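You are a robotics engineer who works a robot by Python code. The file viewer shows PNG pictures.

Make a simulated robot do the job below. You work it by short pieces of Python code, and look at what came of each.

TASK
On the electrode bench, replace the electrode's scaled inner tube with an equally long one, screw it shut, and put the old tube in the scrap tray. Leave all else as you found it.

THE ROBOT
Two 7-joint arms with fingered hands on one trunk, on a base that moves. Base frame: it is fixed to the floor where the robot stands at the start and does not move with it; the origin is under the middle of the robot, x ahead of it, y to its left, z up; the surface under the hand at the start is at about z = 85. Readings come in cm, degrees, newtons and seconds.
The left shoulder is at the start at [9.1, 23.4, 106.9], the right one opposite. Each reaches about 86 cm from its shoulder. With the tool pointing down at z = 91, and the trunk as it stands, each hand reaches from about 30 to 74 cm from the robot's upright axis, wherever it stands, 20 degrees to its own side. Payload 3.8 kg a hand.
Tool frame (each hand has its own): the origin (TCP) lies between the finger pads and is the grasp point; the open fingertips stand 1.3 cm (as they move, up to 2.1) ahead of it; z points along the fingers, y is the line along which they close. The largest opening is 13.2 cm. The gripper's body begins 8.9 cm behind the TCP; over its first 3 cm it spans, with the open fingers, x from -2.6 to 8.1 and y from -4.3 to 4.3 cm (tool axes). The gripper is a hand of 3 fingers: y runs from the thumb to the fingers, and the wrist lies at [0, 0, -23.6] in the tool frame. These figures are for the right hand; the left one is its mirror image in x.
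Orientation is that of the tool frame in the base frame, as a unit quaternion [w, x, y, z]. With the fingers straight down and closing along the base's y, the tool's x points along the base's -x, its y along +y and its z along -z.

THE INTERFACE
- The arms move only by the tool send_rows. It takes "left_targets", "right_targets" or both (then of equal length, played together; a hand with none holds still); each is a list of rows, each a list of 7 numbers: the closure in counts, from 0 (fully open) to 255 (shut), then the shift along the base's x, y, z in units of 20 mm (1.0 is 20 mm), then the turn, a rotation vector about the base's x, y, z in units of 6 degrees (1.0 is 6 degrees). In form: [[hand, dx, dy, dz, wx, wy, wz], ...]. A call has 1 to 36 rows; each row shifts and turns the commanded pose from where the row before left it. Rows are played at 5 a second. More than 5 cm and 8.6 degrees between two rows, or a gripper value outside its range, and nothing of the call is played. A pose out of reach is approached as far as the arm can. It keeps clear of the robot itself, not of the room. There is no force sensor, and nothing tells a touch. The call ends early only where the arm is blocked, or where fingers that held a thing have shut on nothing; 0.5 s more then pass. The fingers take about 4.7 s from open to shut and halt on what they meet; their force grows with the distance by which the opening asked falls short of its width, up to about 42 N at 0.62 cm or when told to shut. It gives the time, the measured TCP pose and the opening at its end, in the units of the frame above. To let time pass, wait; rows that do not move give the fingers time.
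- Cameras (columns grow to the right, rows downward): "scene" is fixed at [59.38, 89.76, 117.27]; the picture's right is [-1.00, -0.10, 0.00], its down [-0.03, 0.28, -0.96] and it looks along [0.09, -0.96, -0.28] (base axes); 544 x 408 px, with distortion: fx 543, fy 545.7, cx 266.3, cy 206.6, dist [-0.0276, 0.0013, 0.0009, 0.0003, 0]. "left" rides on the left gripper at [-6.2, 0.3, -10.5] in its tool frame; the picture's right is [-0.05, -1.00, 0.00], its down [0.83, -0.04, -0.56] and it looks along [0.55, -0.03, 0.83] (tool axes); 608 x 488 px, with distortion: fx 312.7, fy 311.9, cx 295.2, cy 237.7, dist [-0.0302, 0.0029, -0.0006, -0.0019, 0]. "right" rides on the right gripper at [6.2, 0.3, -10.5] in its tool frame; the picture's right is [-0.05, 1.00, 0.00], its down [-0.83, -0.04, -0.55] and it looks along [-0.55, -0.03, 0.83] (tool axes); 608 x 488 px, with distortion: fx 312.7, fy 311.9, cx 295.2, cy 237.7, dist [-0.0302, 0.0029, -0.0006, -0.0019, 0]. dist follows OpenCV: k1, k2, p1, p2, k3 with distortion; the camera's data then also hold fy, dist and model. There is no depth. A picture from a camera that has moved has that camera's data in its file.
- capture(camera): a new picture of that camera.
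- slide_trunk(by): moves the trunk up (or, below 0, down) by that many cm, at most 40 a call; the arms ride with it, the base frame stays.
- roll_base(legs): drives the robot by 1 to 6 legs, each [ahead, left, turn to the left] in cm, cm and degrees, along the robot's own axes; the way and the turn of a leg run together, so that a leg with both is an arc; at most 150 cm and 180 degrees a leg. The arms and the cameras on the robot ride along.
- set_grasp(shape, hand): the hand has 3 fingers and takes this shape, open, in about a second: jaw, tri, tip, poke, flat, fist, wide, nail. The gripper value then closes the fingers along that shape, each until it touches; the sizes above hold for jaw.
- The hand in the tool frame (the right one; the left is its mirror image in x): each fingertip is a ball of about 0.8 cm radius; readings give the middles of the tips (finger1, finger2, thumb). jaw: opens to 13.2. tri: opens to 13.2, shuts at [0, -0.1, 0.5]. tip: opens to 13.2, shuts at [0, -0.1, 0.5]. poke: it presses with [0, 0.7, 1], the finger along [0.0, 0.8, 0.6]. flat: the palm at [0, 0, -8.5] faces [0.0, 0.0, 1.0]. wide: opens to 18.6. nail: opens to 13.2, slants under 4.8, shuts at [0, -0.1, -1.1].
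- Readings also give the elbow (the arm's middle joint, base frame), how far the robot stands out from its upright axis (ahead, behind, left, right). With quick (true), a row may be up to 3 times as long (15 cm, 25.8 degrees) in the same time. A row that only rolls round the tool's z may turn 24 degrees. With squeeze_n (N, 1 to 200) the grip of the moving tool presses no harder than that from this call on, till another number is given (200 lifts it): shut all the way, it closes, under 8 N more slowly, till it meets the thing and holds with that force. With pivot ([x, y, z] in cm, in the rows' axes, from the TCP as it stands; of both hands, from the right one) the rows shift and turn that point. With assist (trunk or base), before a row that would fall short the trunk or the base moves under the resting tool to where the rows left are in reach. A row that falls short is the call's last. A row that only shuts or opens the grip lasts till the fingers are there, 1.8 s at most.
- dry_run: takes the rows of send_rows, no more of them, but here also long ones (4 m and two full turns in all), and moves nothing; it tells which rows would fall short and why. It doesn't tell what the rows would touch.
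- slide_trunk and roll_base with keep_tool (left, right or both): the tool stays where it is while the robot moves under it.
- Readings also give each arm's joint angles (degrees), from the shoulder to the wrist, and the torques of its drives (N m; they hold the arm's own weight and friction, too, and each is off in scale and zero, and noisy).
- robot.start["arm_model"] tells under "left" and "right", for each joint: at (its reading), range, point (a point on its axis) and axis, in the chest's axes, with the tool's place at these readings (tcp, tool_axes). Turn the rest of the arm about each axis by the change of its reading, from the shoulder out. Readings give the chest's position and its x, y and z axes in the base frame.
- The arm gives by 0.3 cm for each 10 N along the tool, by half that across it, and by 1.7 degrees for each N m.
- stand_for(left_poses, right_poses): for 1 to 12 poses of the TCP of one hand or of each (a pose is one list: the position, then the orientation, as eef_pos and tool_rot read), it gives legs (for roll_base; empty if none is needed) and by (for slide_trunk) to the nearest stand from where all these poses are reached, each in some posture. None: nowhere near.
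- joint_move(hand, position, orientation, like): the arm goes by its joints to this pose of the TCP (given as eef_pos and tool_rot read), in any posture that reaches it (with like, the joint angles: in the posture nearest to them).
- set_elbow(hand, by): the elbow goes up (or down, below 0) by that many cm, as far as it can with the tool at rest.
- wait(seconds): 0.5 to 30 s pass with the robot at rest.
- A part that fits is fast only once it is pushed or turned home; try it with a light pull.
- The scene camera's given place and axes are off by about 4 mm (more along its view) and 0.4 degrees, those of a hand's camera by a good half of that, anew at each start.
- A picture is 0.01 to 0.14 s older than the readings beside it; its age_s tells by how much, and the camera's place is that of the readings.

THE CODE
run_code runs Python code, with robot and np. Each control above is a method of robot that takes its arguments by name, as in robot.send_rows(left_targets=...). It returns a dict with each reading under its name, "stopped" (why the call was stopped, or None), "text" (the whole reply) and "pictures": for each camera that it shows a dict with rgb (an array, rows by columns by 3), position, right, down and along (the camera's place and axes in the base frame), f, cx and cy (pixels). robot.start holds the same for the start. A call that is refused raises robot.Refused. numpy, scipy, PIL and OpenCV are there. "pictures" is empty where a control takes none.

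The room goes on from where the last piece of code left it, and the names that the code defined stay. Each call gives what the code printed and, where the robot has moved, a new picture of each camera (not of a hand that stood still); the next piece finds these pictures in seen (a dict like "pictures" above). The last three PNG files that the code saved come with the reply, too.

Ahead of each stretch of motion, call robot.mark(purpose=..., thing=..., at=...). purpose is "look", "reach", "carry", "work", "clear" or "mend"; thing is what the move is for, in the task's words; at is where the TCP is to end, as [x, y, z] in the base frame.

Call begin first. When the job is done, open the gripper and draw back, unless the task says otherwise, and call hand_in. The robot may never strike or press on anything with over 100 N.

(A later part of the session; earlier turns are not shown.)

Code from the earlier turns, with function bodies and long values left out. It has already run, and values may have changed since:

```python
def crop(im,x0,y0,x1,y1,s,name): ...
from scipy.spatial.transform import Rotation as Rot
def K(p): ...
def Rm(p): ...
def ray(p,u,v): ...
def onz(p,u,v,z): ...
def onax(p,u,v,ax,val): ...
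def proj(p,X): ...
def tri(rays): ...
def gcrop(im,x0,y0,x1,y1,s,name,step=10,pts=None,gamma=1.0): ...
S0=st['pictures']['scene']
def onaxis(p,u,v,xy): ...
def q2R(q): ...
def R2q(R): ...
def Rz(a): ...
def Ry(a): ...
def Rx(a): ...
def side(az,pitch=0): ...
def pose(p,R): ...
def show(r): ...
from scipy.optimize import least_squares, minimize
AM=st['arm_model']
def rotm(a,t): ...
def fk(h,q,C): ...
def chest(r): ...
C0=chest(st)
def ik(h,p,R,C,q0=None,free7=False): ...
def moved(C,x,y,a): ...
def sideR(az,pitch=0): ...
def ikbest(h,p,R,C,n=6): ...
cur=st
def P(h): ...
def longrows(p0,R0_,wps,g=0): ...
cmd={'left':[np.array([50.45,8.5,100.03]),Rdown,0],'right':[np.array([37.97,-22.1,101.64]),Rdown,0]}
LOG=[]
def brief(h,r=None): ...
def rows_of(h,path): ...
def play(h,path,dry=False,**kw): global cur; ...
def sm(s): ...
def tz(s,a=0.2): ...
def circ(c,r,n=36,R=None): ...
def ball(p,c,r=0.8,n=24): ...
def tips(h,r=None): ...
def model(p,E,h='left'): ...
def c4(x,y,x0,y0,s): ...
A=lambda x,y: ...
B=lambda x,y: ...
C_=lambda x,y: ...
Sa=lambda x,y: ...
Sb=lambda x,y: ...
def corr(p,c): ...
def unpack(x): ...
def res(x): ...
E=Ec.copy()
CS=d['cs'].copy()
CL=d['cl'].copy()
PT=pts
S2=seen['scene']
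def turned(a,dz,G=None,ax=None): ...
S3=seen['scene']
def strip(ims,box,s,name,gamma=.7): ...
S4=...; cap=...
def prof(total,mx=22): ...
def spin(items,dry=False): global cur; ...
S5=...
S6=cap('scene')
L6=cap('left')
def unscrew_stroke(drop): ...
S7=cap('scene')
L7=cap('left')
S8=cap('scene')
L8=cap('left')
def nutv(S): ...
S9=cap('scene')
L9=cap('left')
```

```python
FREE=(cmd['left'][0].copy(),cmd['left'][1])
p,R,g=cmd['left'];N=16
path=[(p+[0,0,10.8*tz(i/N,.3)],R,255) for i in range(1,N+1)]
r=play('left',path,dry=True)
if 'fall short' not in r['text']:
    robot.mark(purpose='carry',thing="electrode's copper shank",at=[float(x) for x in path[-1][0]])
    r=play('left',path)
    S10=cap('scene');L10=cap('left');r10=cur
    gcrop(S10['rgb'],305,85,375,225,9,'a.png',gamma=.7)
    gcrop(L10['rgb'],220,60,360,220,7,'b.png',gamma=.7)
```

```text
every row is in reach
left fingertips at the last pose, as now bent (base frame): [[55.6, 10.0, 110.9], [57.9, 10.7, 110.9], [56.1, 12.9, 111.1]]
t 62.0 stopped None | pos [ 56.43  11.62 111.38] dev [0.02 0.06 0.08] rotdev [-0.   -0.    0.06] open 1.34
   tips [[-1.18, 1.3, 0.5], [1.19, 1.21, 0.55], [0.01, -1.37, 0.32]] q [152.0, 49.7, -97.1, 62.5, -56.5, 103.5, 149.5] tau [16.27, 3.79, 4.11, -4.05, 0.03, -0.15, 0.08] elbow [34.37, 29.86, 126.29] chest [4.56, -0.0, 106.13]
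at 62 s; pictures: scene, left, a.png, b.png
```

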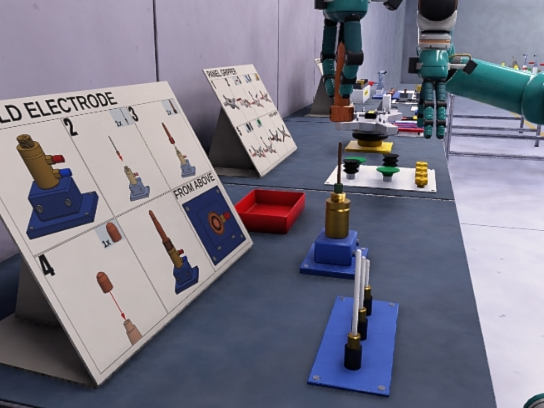

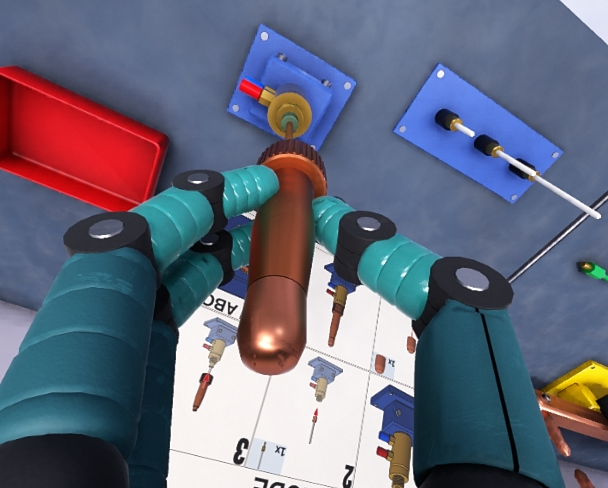

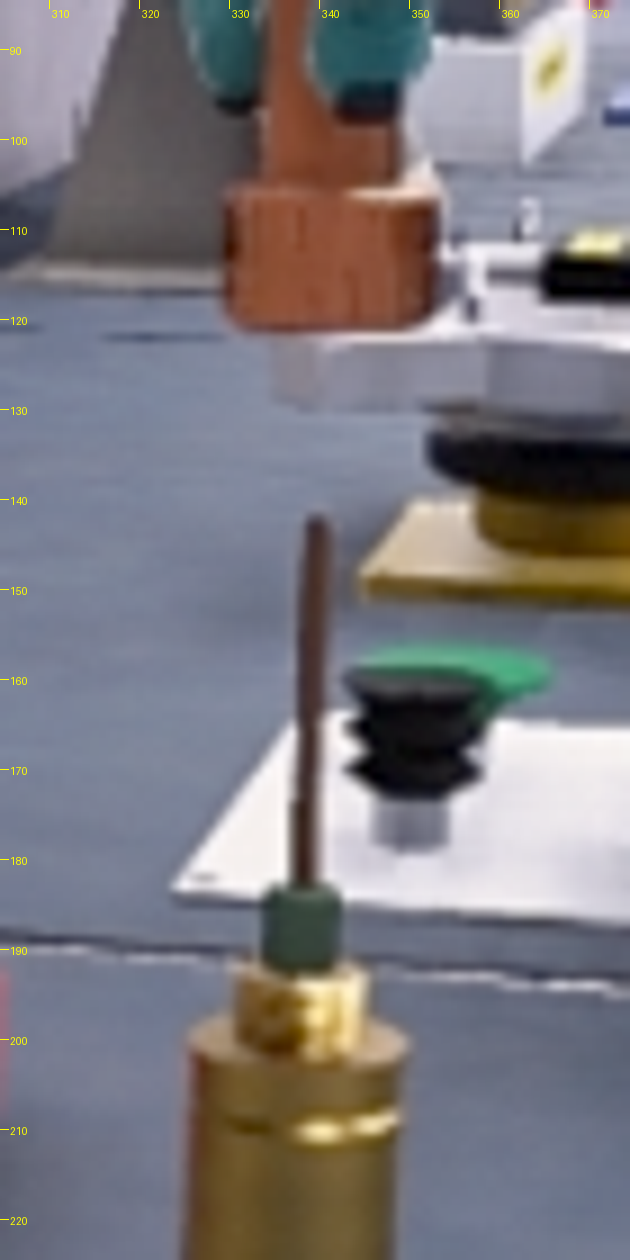

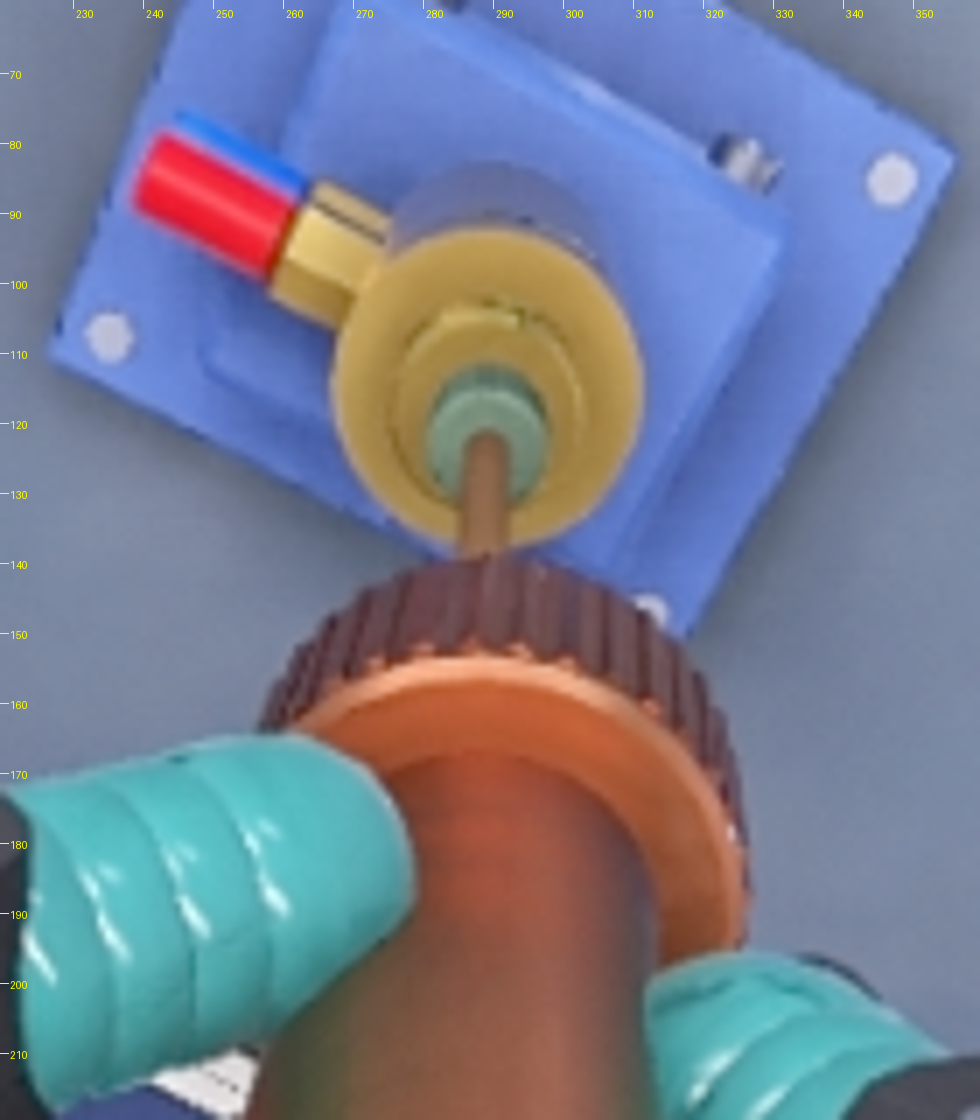

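```python
Sc=corr(S10,CS);L10c=corr(L10,CL)
for n,(u,v) in dict(top=(339.7,141.8),ferT=(338.1,183.6),ferB=(337.8,191.6),ferL=(333.6,188),ferR=(342.3,188),stubL=(330.5,196),stubR=(344.8,196),sh=(337.5,200),nutB=(341,120.6)).items(): print(n,onaxis(Sc,u,v,E))
print('spares above ferrule',[round(PT['t%d'%i][2]-PT['f%d'%i][2],2) for i in range(3)])
print('tray rim',[onz(L10c,*q,88.3) for q in [(168,135),(14,66)]],[onz(Sc,*q,88.3) for q in [(304.5,192),(253.5,188.5),(285.5,216.3)]])
print(tri([ray(L10c,168,135),ray(Sc,285.5,216.3)]))
def ik2(h,p,R,C,q0,zel=100):
    m=AM[h];rg=np.array(m['range'],float);q0=np.clip(np.array(q0,float),rg[:,0]+1,rg[:,1]-1);Rt=R.as_matrix()
    def f(q):
        a,B,Pp=fk(h,q,C);mg=np.minimum(q-rg[:,0],rg[:,1]-q)
        return np.r_[a-p,Rot.from_matrix(B@Rt.T).as_rotvec()*40,0.004*np.maximum(0,25-mg),0.01*max(0,zel-Pp[3][2]),0.0001*(q-q0)]
    s=least_squares(f,q0,bounds=(rg[:,0],rg[:,1]),max_nfev=150)
    return s.x,float(np.linalg.norm(s.fun[:6])),fk(h,s.x,C)[2][3]
RT=side(-10,65)*Rz(90)
print(RT.as_matrix())
for b in [(0,15,0),(4,18,0),(2,20,0),(0,22,-10),(4,24,-10),(0,18,-5)]:
    C=moved(C0,*b);print(b)
    for h,p,R,n,q0 in [('left',[56.4,11.5,109.5],FREE[1],'',r10['left_joint angles']),
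       ('right',[56.4,11.3,100.6],sideR(20,10),20,[120,30,-100,110,0,-80,-150]),('right',[56.4,11.3,100.6],sideR(40,10),40,[120,30,-100,110,0,-80,-150]),
       ('right',[54.24,34.1,92],sideR(8,10),8,[120,10,-100,100,0,-80,-150]),('right',[49,33.3,93],sideR(8,10),8,[120,10,-100,100,0,-80,-150]),('right',[68.5,-10,87],RT,'tray',[110,40,-60,70,90,-90,-100])]:
        q,e,el=ik2(h,np.array(p),R,C,q0);print('  ',h,p,n,q.round(0),round(e,2),el.round(0))
```

```text
top (103.87, 0.04)
ferT (97.65, 0.03)
ferB (96.43, 0.02)
ferL (96.96, 0.67)
ferR (97.01, -0.62)
stubL (95.72, 1.08)
stubR (95.8, -1.04)
sh (95.14, 0.02)
nutB (106.92, -0.03)
spares above ferrule [np.float64(9.27), np.float64(6.24), np.float64(3.53)]
tray rim [array([63.49, -0.13, 88.3 ]), array([ 61.18, -14.94,  88.3 ])] [array([ 62.14, -18.51,  88.3 ]), array([ 72.96, -20.22,  88.3 ]), array([64.96, -1.5 , 88.3 ])]
(array([64.22, -0.22, 88.42]), [0.7250763733146927, 0.7250763733147022])
[[ 0.17  0.89  0.42]
 [ 0.98 -0.16 -0.07]
 [-0.    0.42 -0.91]]
(0, 15, 0)
   left [56.4, 11.5, 109.5]  [ 155.   24. -109.   41.  -43.  100.  150.] 0.0 [ 34.  30. 126.]
   right [56.4, 11.3, 100.6] 20 [ 146.   58. -120.  137.    6.  -74. -144.] 0.0 [ 35. -21. 123.]
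   right [56.4, 11.3, 100.6] 40 [ 142.   73. -122.  133.  -17.  -43. -142.] 0.0 [ 31. -28. 120.]
   right [54.24, 34.1, 92] 8 [ 143.    3. -113.   94.   34.  -90. -136.] 0.0 [ 35.   9. 116.]
   right [49, 33.3, 93] 8 [ 149.    1. -112.  103.   41.  -95. -130.] 0.0 [ 33.  10. 118.]
   right [68.5, -10, 87] tray [ 92.  57. -44.  85.  58. -90.  51.] 0.0 [ 36. -26. 101.]
(4, 18, 0)
   left [56.4, 11.5, 109.5]  [ 159.   25. -108.   51.  -41.   96.  158.] 0.0 [ 37.  34. 128.]
   right [56.4, 11.3, 100.6] 20 [ 167.   46. -147.  144.    2.  -76. -117.] 0.87 [ 35. -10. 131.]
   right [56.4, 11.3, 100.6] 40 [ 142.   82. -123.  142.  -18.  -43. -147.] 0.0 [ 32. -29. 119.]
   right [54.24, 34.1, 92] 8 [ 148.    3. -115.  106.   39.  -95. -127.] 0.0 [ 38.  12. 118.]
   right [49, 33.3, 93] 8 [ 153.    1. -112.  113.   46. -100. -122.] 0.0 [ 36.  14. 120.]
   right [68.5, -10, 87] tray [ 86.  65. -41.  96.  62. -90.  54.] 0.0 [ 37. -27. 101.]
(2, 20, 0)
   left [56.4, 11.5, 109.5]  [ 157.   16. -112.   34.  -38.  101.  151.] 0.0 [ 35.  31. 125.]
   right [56.4, 11.3, 100.6] 20 [ 150.   67. -129.  144.   -1.  -72. -142.] 0.01 [ 34. -20. 123.]
   right [56.4, 11.3, 100.6] 40 [ 140.   86. -123.  138.  -21.  -37. -146.] 0.0 [ 28. -28. 119.]
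   right [54.24, 34.1, 92] 8 [ 147.    7. -117.  108.   36.  -93. -127.] 0.0 [ 37.  12. 119.]
   right [49, 33.3, 93] 8 [ 152.    5. -114.  115.   43.  -99. -121.] 0.0 [ 35.  14. 121.]
   right [68.5, -10, 87] tray [ 85.  63. -38.  90.  60. -90.  48.] 0.0 [ 35. -25. 101.]
(0, 22, -10)
   left [56.4, 11.5, 109.5]  [ 158.   27. -120.   44.  -35.   97.  155.] 0.0 [ 36.  33. 127.]
   right [56.4, 11.3, 100.6] 20 [ 145.   60. -122.  132.   -2.  -61. -143.] 0.0 [ 28. -20. 122.]
   right [56.4, 11.3, 100.6] 40 [ 142.   70. -122.  125.  -32.  -31. -129.] 0.0 [ 24. -25. 120.]
   right [54.24, 34.1, 92] 8 [ 138.    7. -108.  101.   23.  -90. -141.] 0.0 [ 35.   7. 114.]
   right [49, 33.3, 93] 8 [ 148.    4. -111.  110.   32.  -95. -131.] 0.0 [ 32.  10. 118.]
   right [68.5, -10, 87] tray [ 96.  46. -42.  70.  55. -87.  36.] 0.0 [ 32. -19. 101.]
(4, 24, -10)
   left [56.4, 11.5, 109.5]  [ 163.   28. -119.   54.  -33.   93.  162.] 0.0 [ 39.  35. 129.]
   right [56.4, 11.3, 100.6] 20 [ 145.   66. -122.  141.   -4.  -64. -145.] 0.0 [ 30. -21. 122.]
   right [56.4, 11.3, 100.6] 40 [ 141.   78. -122.  133.  -31.  -31. -135.] 0.0 [ 25. -26. 120.]
   right [54.24, 34.1, 92] 8 [ 147.    5. -113.  110.   30.  -93. -129.] 0.0 [ 37.  11. 118.]
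   right [49, 33.3, 93] 8 [ 152.    3. -111.  119.   36. -100. -124.] 0.0 [ 35.  13. 120.]
   right [68.5, -10, 87] tray [ 91.  53. -40.  82.  58. -89.  40.] 0.0 [ 33. -21. 100.]
(0, 18, -5)
   left [56.4, 11.5, 109.5]  [ 157.   27. -113.   44.  -40.   98.  153.] 0.0 [ 36.  32. 127.]
   right [56.4, 11.3, 100.6] 20 [ 146.   58. -120.  135.    3.  -68. -144.] 0.0 [ 32. -21. 123.]
   right [56.4, 11.3, 100.6] 40 [ 142.   71. -122.  129.  -23.  -37. -137.] 0.0 [ 28. -27. 121.]
   right [54.24, 34.1, 92] 8 [ 141.    4. -110.   97.   29.  -90. -139.] 0.0 [ 35.   8. 115.]
   right [49, 33.3, 93] 8 [ 148.    2. -111.  106.   37.  -95. -131.] 0.0 [ 33.  10. 118.]
   right [68.5, -10, 87] tray [ 93.  50. -41.  78.  55. -90.  44.] 0.0 [ 34. -23. 100.]
at 62 s; pictures: none, as the robot has not moved
```

```python
def ori(az,pitch,roll): return side(az,pitch)*Rz(-roll)
def route(keys,n=3):
    out=[]
    for (p0,a0),(p1,a1) in zip(keys[:-1],keys[1:]):
        p0,p1,a0,a1=map(lambda v:np.array(v,float),(p0,p1,a0,a1))
        m=max(1,int(np.abs(a1-a0).sum()/45))
        for i in range(1,m+1): out.append((p0+(p1-p0)*i/m,ori(*(a0+(a1-a0)*i/m))))
    return out
for b,ae,ar in [((0,15),30,8),((0,18),30,8),((2,18),35,8),((0,15),20,10),((0,18),25,3)]:
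    o=np.array([*b,0]);
    keys=[(cmd['right'][0]+o,(0,90,0)),([53,9,101],(ae,10,180)),([56.4,11.3,100.6],(ae,10,180)),([56.4,11.3,104],(ae,10,180)),([62,-6,101],(15,35,140)),([68,-9,87],(-10,65,90)),([56,-4,100],(10,35,140)),([48,16,101],(ar,12,180)),([49,33.3,94],(ar,10,180)),([54.24,34.1,92],(ar,10,180)),([54.24,34.1,100],(ar,10,180)),([56.4,11.3,104],(ae,10,180)),([56.4,11.3,100.4],(ae,10,180))]
    wps=[(p-o,R) for p,R in route(keys)]
    r=robot.dry_run(right_targets=longrows(*cmd['right'][:2],wps,200));print(b,ae,ar,len(wps),r['text'].split('\n')[0])
    p,R,g=cmd['left']
    r=robot.dry_run(left_targets=longrows(p,R,[(p-o-[0,0,1.8],R),(p-o-[0,0,11.5],R),(p-o-[0,0,11.5],Rz(-150)*R),(p-o-[0,0,11.5],Rz(-310)*R)],255));print('   left',r['text'].split('\n')[0])
```

```text
(0, 15) 30 8 19 right hand would fall short: row 4, 5, 6, 7 (row 4: joint 4, 6 at its end (1 is at the shoulder); short by 1.4 cm and 14.0 degrees; another posture of the arm reaches the last pose; with assist the robot looks for a place from which the rows are in reach)
   left every row is in reach
(0, 18) 30 8 19 right hand would fall short: row 4, 5, 6, 7, 8, 14, 15 (row 4: joint 4, 6 at its end (1 is at the shoulder); short by 1.5 cm and 18.0 degrees; another posture of the arm reaches the last pose; with assist the robot looks for a place from which the rows are in reach)
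   left every row is in reach
(2, 18) 35 8 19 right hand would fall short: row 4, 5, 6, 7, 8, 9, 14, 15, 16 (row 4: joint 4, 6 at its end (1 is at the shoulder); short by 2.4 cm and 29.0 degrees; another posture of the arm reaches the last pose; with assist the robot looks for a place from which the rows are in reach)
   left every row is in reach
(0, 15) 20 10 19 right hand would fall short: row 4, 5, 6, 14 (row 4: joint 4, 6 at its end (1 is at the shoulder); short by 1.3 cm and 14.0 degrees; another posture of the arm reaches the last pose; with assist the robot looks for a place from which the rows are in reach)
   left every row is in reach
(0, 18) 25 3 19 right hand would fall short: row 4, 5, 6, 7, 8, 14 (row 4: joint 4, 6 at its end (1 is at the shoulder); short by 1.9 cm and 21.0 degrees; another posture of the arm reaches the last pose; with assist the robot looks for a place from which the rows are in reach)
   left every row is in reach
at 62 s; pictures: scene
```

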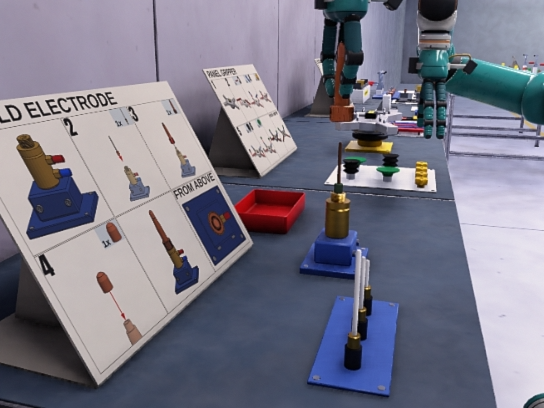

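```python
for b,ae,ar,mid in [((0,15),40,8,([52,0,103],(25,50,95))),((0,15),45,8,([54,0,103],(30,50,95))),((0,14),40,10,([54,0,103],(25,40,80))),((0,13),40,10,([54,0,103],(25,60,110))),((0,12),35,10,([54,0,103],(25,50,95)))]:
    o=np.array([*b,0]);pre=np.array([56.4,11.3,100.6])-ori(ae,10,180).apply([0,0,3.5])
    keys=[(cmd['right'][0]+o,(0,90,0)),mid,(pre,(ae,10,180)),([56.4,11.3,100.6],(ae,10,180)),([56.4,11.3,104],(ae,10,180)),([63,-6,101],(15,35,140)),([68,-9,87],(-10,65,90)),([57,-4,100],(20,35,140)),([50,16,102],(25,12,180)),([49,33.3,94],(ar,10,180)),([54.24,34.1,92],(ar,10,180)),([54.24,34.1,100],(ar,10,180)),([56.4,11.3,104],(ae,10,180)),([56.4,11.3,100.4],(ae,10,180))]
    wps=[(p-o,R) for p,R in route(keys)]
    r=robot.dry_run(right_targets=longrows(*cmd['right'][:2],wps,200));print(b,ae,ar,len(wps),r['text'].split('\n')[0])
print([(i+1,p+o) for i,(p,R) in enumerate(wps)])
```

```text
(0, 15) 40 8 20 every row is in reach
(0, 15) 45 8 20 every row is in reach
(0, 14) 40 10 20 every row is in reach
(0, 13) 40 10 20 every row is in reach
(0, 12) 35 10 19 every row is in reach
[(1, array([ 43.31,  -6.73, 102.09])), (2, array([ 48.66,  -3.37, 102.55])), (3, array([ 54.,   0., 103.])), (4, array([ 53.86,   3.11, 102.4 ])), (5, array([ 53.72,   6.22, 101.81])), (6, array([ 53.58,   9.32, 101.21])), (7, array([ 56.4,  11.3, 100.6])), (8, array([ 56.4,  11.3, 104. ])), (9, array([ 63.,  -6., 101.])), (10, array([65.5, -7.5, 94. ])), (11, array([68., -9., 87.])), (12, array([62.5, -6.5, 93.5])), (13, array([ 57.,  -4., 100.])), (14, array([ 50.,  16., 102.])), (15, array([49. , 33.3, 94. ])), (16, array([54.24, 34.1 , 92.  ])), (17, array([ 54.24,  34.1 , 100.  ])), (18, array([ 56.4,  11.3, 104. ])), (19, array([ 56.4,  11.3, 100.4]))]
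at 62 s; pictures: scene
```

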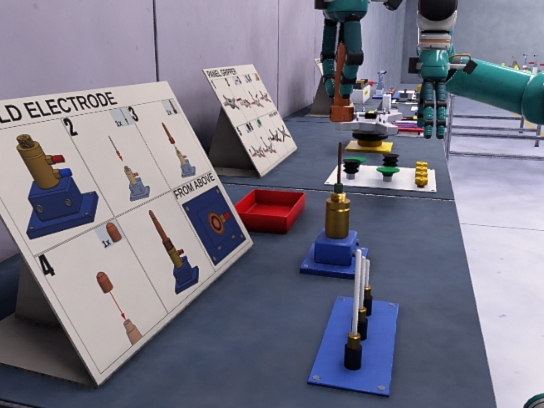

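```python
robot.mark(purpose='carry',thing="electrode's copper shank (held aside)",at=[56.4,26.6,111.3])
r=robot.roll_base(legs=[[0,15,0]]);cur=r;LOG.append(r);print(r['text'])
```

```text
time: 64.1
left_eef_pos: [56.54, 26.36, 111.38]
left_tool_rot: [0.0, 0.992, 0.128, -0.001]
left_opening: 1.37
left_shape: jaw
left_fingertips: [[-1.18, 1.3, 0.5], [1.19, 1.21, 0.55], [0.03, -1.28, 0.29]]
left_joint angles: [152.0, 49.7, -97.1, 62.5, -56.5, 103.5, 149.5]
left_joint torques: [16.53, 3.6, 3.9, -4.79, -0.01, -0.04, 0.06]
left_elbow: [34.67, 44.85, 126.42]
right_eef_pos: [38.0, -7.31, 101.48]
right_tool_rot: [0.002, 0.002, 1.0, 0.0]
right_opening: 13.19
right_shape: jaw
right_fingertips: [[1.19, 7.4, 0.47], [-1.17, 7.39, 0.52], [0.01, -7.42, 0.45]]
right_joint angles: [104.5, 77.4, -34.2, 123.7, 116.7, -115.2, -11.1]
right_joint torques: [10.4, 4.54, 4.5, -3.54, -0.11, 0.15, -0.17]
right_elbow: [30.3, -32.67, 111.11]
trunk travel left (down, up): [-36.2, 12.0]
robot x, y, heading: [-0.17, 14.99, -0.4]
stands out: [61.7, 28.0, 37.4, 54.8]
chest position: [4.41, 14.91, 106.03]
chest axes: [[0.8823, -0.003, -0.4707], [0.0038, 1.0, 0.0008], [0.4707, -0.0025, 0.8823]]
at 64 s; pictures: scene, right, left
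```

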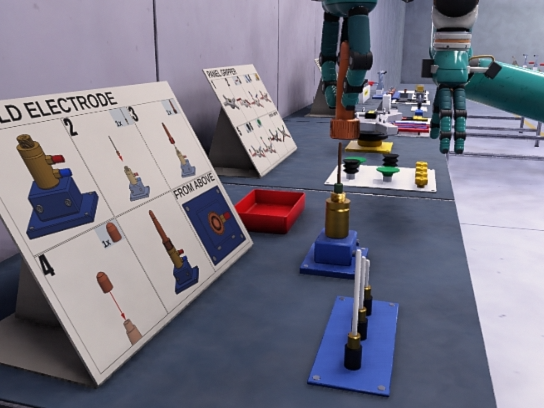

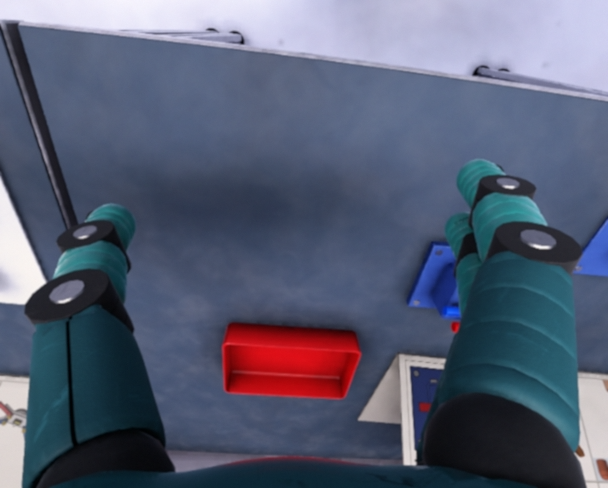

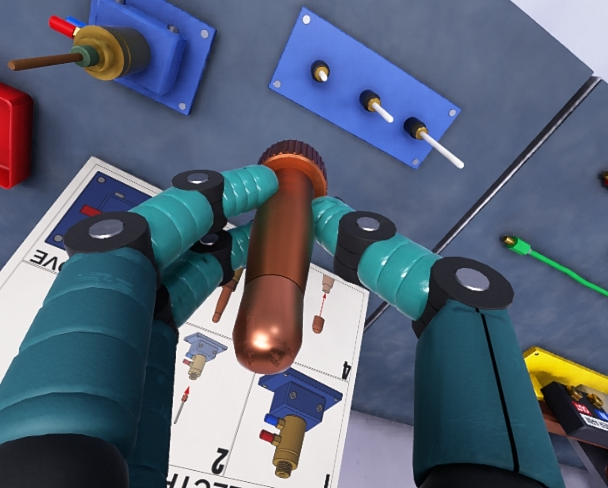

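```python
S11=seen['scene'];L11=seen['left'];R11=seen['right'];r11=cur
r=robot.wait(seconds=2);cur=r;print(r['time'],r['left_opening'],r['left_fingertips'])
L12=cap('left');S12=cap('scene')
strip([L8,L9,L10,L11,L12],(225,130,335,390),3,'a.png')
strip([S10,S11,S12],(310,20,380,150),7,'b.png')
```

```text
66.1 1.37 [[-1.18, 1.3, 0.5], [1.19, 1.21, 0.55], [0.03, -1.28, 0.29]]
at 66 s; pictures: scene, a.png, b.png
```

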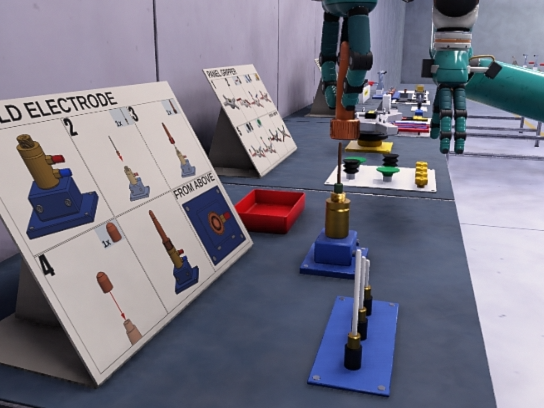

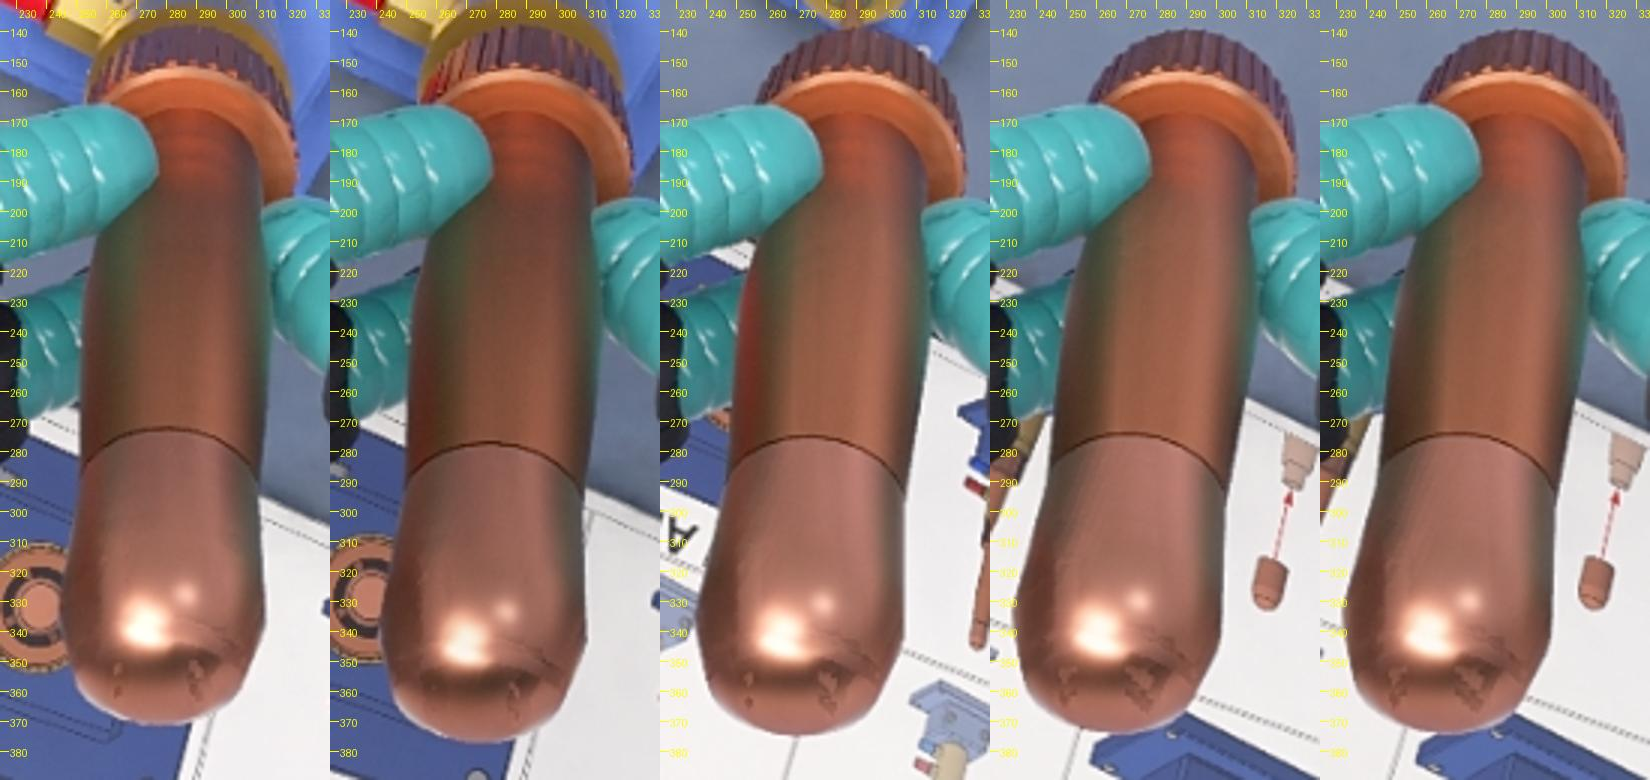

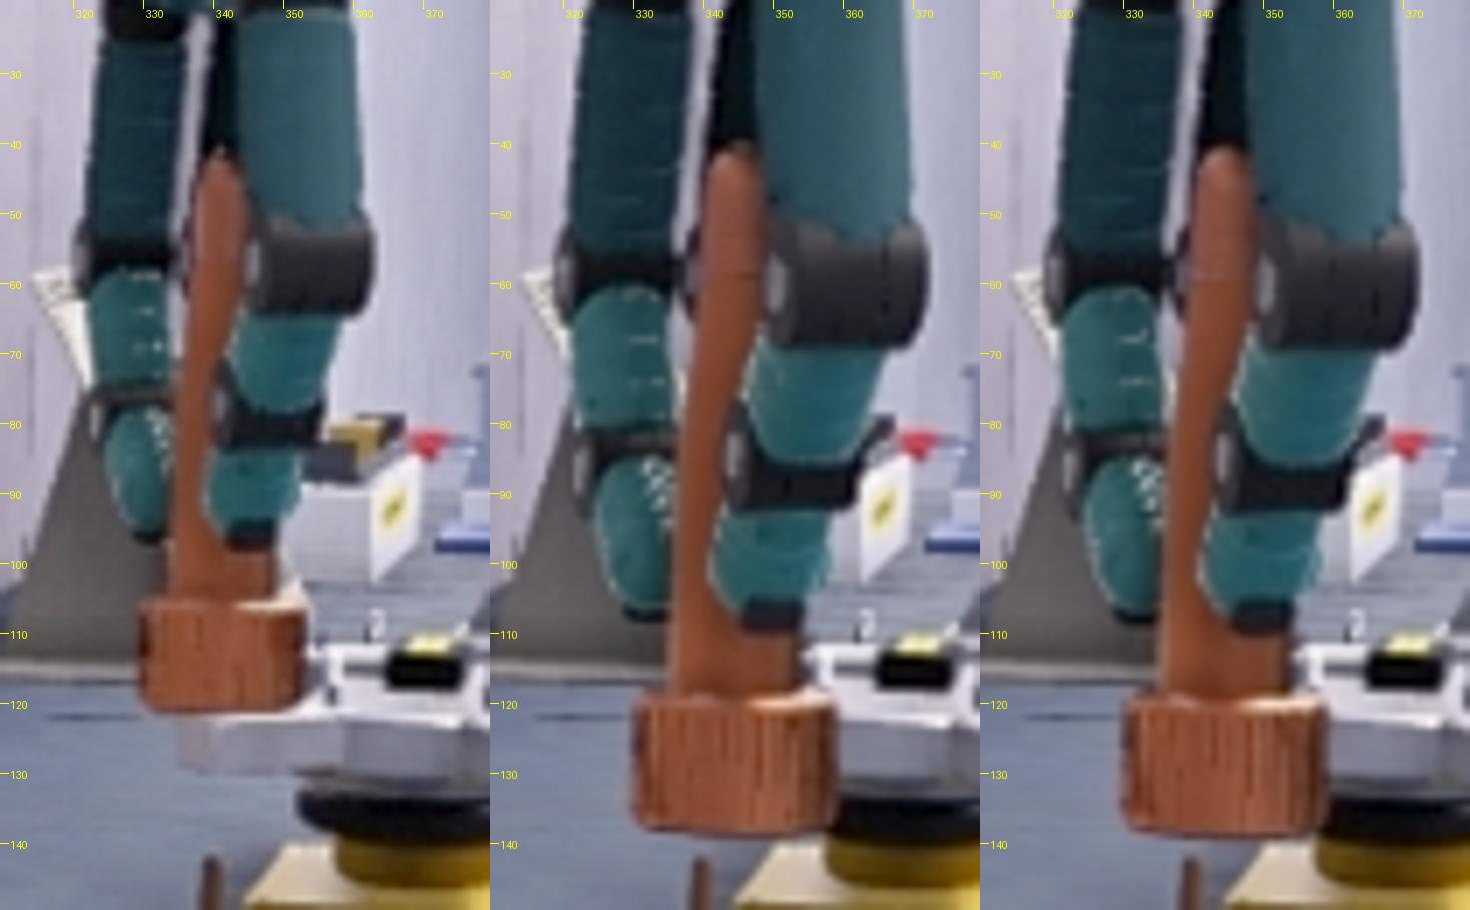

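```python
for h in cmd:
    cmd[h][0]=Rz(-0.2).apply(cmd[h][0])+[0.03,14.95,0];cmd[h][1]=Rz(-0.2)*cmd[h][1];brief(h)
from scipy.interpolate import CubicSpline, PchipInterpolator
def spl(keys,ts,N,g0,g1,ramp=.15,gend=1.0):
    V=np.array([np.r_[np.array(p,float),a] for p,a in keys]);f=PchipInterpolator(ts,V)
    out=[]
    for i in range(1,N+1):
        v=f(tz(i/N,ramp));out.append((v[:3],ori(*v[3:]),g0+(g1-g0)*min(1,i/N/gend)))
    return out
def steps(h,path):
    rw=np.array(rows_of(h,path));return (np.linalg.norm(rw[:,1:4],axis=1).max()*2,np.linalg.norm(rw[:,4:],axis=1).max()*6)
AE=38;RE=ori(AE,10,180)
GE=np.array([*E,100.6])-RE.apply([0,-0.05,0.4])
pre=GE-Rz(AE).apply([3.5,0,0])
N=35
pr=spl([(cmd['right'][0],(0,90,0)),([52,0,102.5],(23,50,92)),(pre,(AE,10,180))],[0,.52,1],N,0,205,ramp=.12,gend=.9)
PARK=np.array([47,50,111.3]);p,R,g=cmd['left']
pl=[(p+(PARK-p)*tz(i/28,.35),R,255) for i in range(1,N+1)]
print(steps('right',pr),steps('left',pl),pre)
rl,rr=rows_of('left',pl),rows_of('right',pr)
r=robot.dry_run(left_targets=rl,right_targets=rr);print(r['text'])
if 'fall short' not in r['text']:
    robot.mark(purpose='reach',thing='old scaled inner tube',at=[float(x) for x in GE])
    r=robot.send_rows(left_targets=rl,right_targets=rr);cur=r;LOG.append(r)
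    cmd['left']=list(pl[-1]);cmd['right']=list(pr[-1]);brief('left');brief('right')
```

```text
t 66.1 stopped None | pos [ 56.5   26.53 111.39] dev [0.02 0.22 0.09] rotdev [-0.03  0.23 -0.1 ] open 1.37
   tips [[-1.18, 1.3, 0.5], [1.19, 1.21, 0.55], [0.03, -1.28, 0.29]] q [152.0, 49.7, -97.1, 62.5, -56.5, 103.5, 149.5] tau [15.84, 3.2, 4.41, -3.84, 0.06, -0.06, 0.06] elbow [34.66, 44.93, 126.56] chest [4.36, 15.15, 106.02]
t 66.1 stopped None | pos [ 37.98  -7.12 101.68] dev [0.06 0.16 0.04] rotdev [-0.11 -0.23 -0.03] open 13.19
   tips [[1.19, 7.4, 0.47], [-1.17, 7.39, 0.52], [0.01, -7.42, 0.45]] q [104.5, 77.4, -34.2, 123.7, 116.7, -115.2, -11.1] tau [11.14, 4.12, 4.23, -3.37, -0.11, 0.09, -0.07] elbow [30.3, -32.67, 111.11] chest [4.36, 15.15, 106.02]
(np.float64(1.2989134447700927), np.float64(7.640548789805752)) (np.float64(1.401905468161975), np.float64(0.0)) [ 53.36   8.86 100.67]
every row is in reach
left fingertips at the last pose, as now bent (base frame): [[46.2, 48.6, 110.9], [48.5, 49.3, 110.9], [46.7, 51.4, 111.1]]
right fingertips at the last pose, as now bent (base frame): [[58.5, 3.5, 101.8], [58.1, 3.3, 99.4], [49.0, 15.1, 100.6]]
t 73.5 stopped None | pos [ 47.04  50.17 111.37] dev [0.04 0.17 0.07] rotdev [-0.03  0.23 -0.1 ] open 1.37
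   tips [[-1.18, 1.3, 0.5], [1.19, 1.21, 0.55], [0.03, -1.28, 0.29]] q [155.8, 89.2, -98.0, 89.2, -62.9, 111.4, 138.7] tau [11.06, -3.42, 5.0, -3.42, 0.01, -0.09, -0.02] elbow [22.9, 63.37, 122.87] chest [4.47, 15.19, 106.34]
t 73.5 stopped None | pos [ 53.42   9.07 100.6 ] dev [ 0.06  0.21 -0.07] rotdev [-0.12  0.09 -0.12] open 2.47
   tips [[1.18, 2.12, 0.57], [-1.17, 2.13, 0.59], [-0.02, -2.21, 0.46]] q [106.3, 82.4, -80.5, 141.2, 1.4, -44.4, -173.5] tau [10.4, 4.09, 5.36, -1.02, -0.66, -0.05, -0.08] elbow [28.71, -33.69, 111.15] chest [4.47, 15.19, 106.34]
at 73 s; pictures: scene, right, left
```

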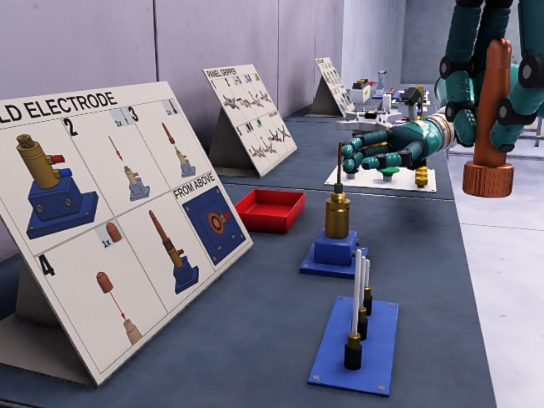

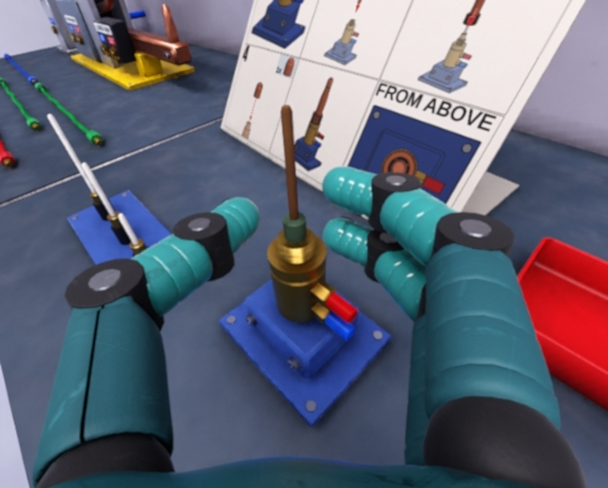

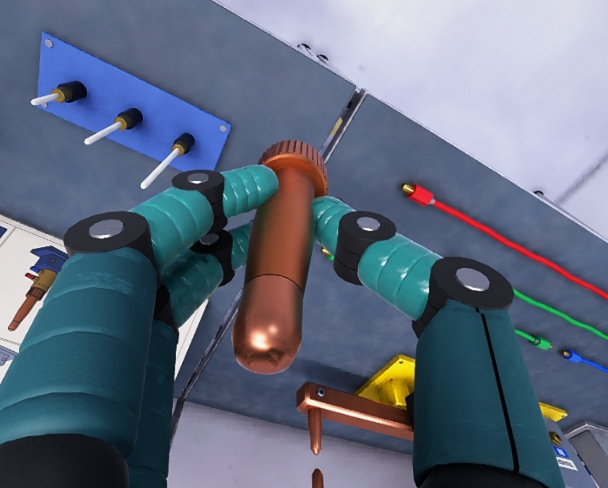

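```python
for h in cmd: cmd[h][0]=cmd[h][0]+[0.03,0.17,0]
S13=seen['scene'];L13=seen['left'];R13=seen['right'];r13=cur
def modelE(p,h='right',tube=True):
    X=[circ([*E,95.14],1.75),circ([*E,96.4],1.0),[PT['p%d'%i] for i in range(4)],[PT['t%d'%i] for i in range(3)]]
    if tube: X+=[circ([*E,97.65],.63,16),circ([*E,103.87],.25,8)]
    if h: X+=[ball(p,c,.75) for c in tips(h)]
    return proj(p,np.vstack(X))
gcrop(R13['rgb'],200,90,400,430,4,'a.png',step=20,pts=modelE(R13),gamma=.8)
gcrop(S13['rgb'],315,120,425,215,10,'b.png',pts=modelE(corr(S13,CS)),gamma=.7)
```

```text
at 73 s; pictures: a.png, b.png
```

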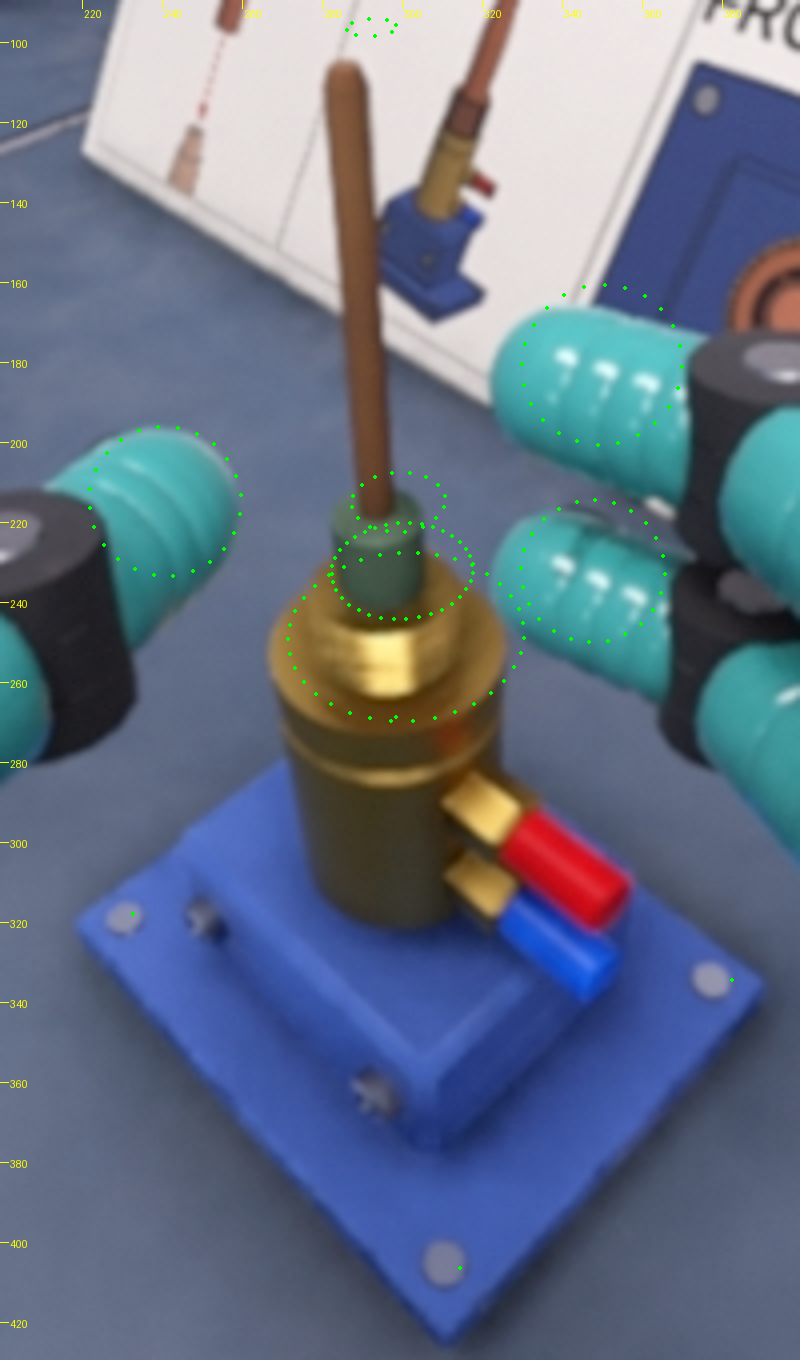

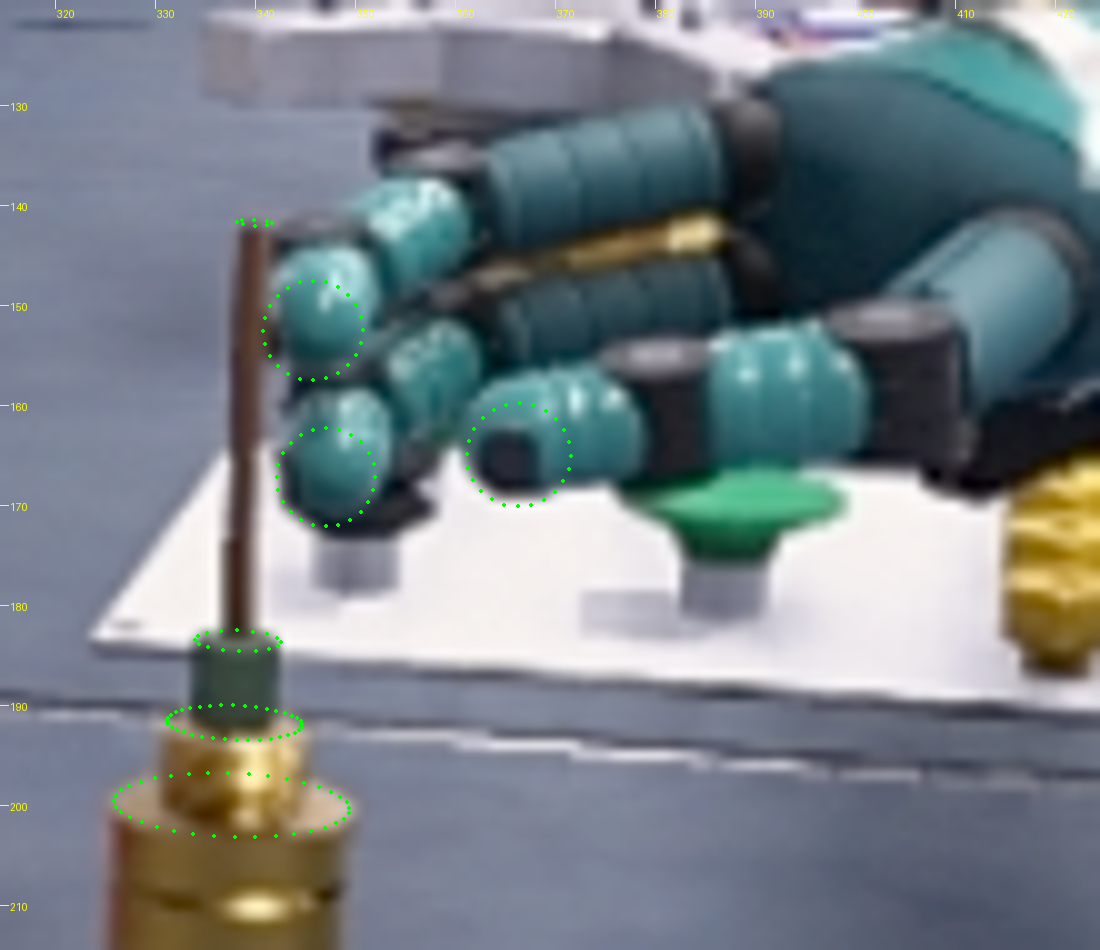

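```python
def line(h,p1,R1=None,N=6,g1=None,ramp=.3):
    p,R,g=cmd[h];R1=R if R1 is None else R1;g1=g if g1 is None else g1;w=(R1*R.inv()).as_rotvec()
    return [(p+(np.array(p1,float)-p)*tz(i/N,ramp),Rot.from_rotvec(w*tz(i/N,ramp))*R,g+(g1-g)*i/N) for i in range(1,N+1)]
GE1=GE+Rz(AE).apply([0,0.03,-0.05])
robot.mark(purpose='reach',thing='old scaled inner tube',at=[float(x) for x in GE1])
r=play('right',line('right',GE1,N=7,g1=218))
R14=cap('right');S14=cap('scene');r14=cur
gcrop(R14['rgb'],200,70,400,340,5,'a.png',step=20,pts=modelE(R14),gamma=.8)
gcrop(S14['rgb'],310,120,400,215,11,'b.png',pts=modelE(corr(S14,CS)),gamma=.7)
p,R=P('right');print(R.inv().apply(np.array([*E,p[2]])-p))
```

```text
t 75.3 stopped None | pos [ 56.13  10.91 100.64] dev [ 0.03 -0.13  0.02] rotdev [-0.1   0.09  0.03] open 1.93
   tips [[1.13, 1.79, 0.53], [-1.14, 1.84, 0.57], [0.04, -1.92, 0.4]] q [120.9, 77.4, -95.4, 135.3, -2.2, -43.9, -164.6] tau [12.42, 3.33, 5.64, -1.85, -0.66, -0.11, -0.17] elbow [31.28, -30.8, 113.67] chest [4.49, 15.2, 106.02]
[ 0.08 -0.14  0.44]
at 75 s; pictures: scene, right, a.png, b.png
```

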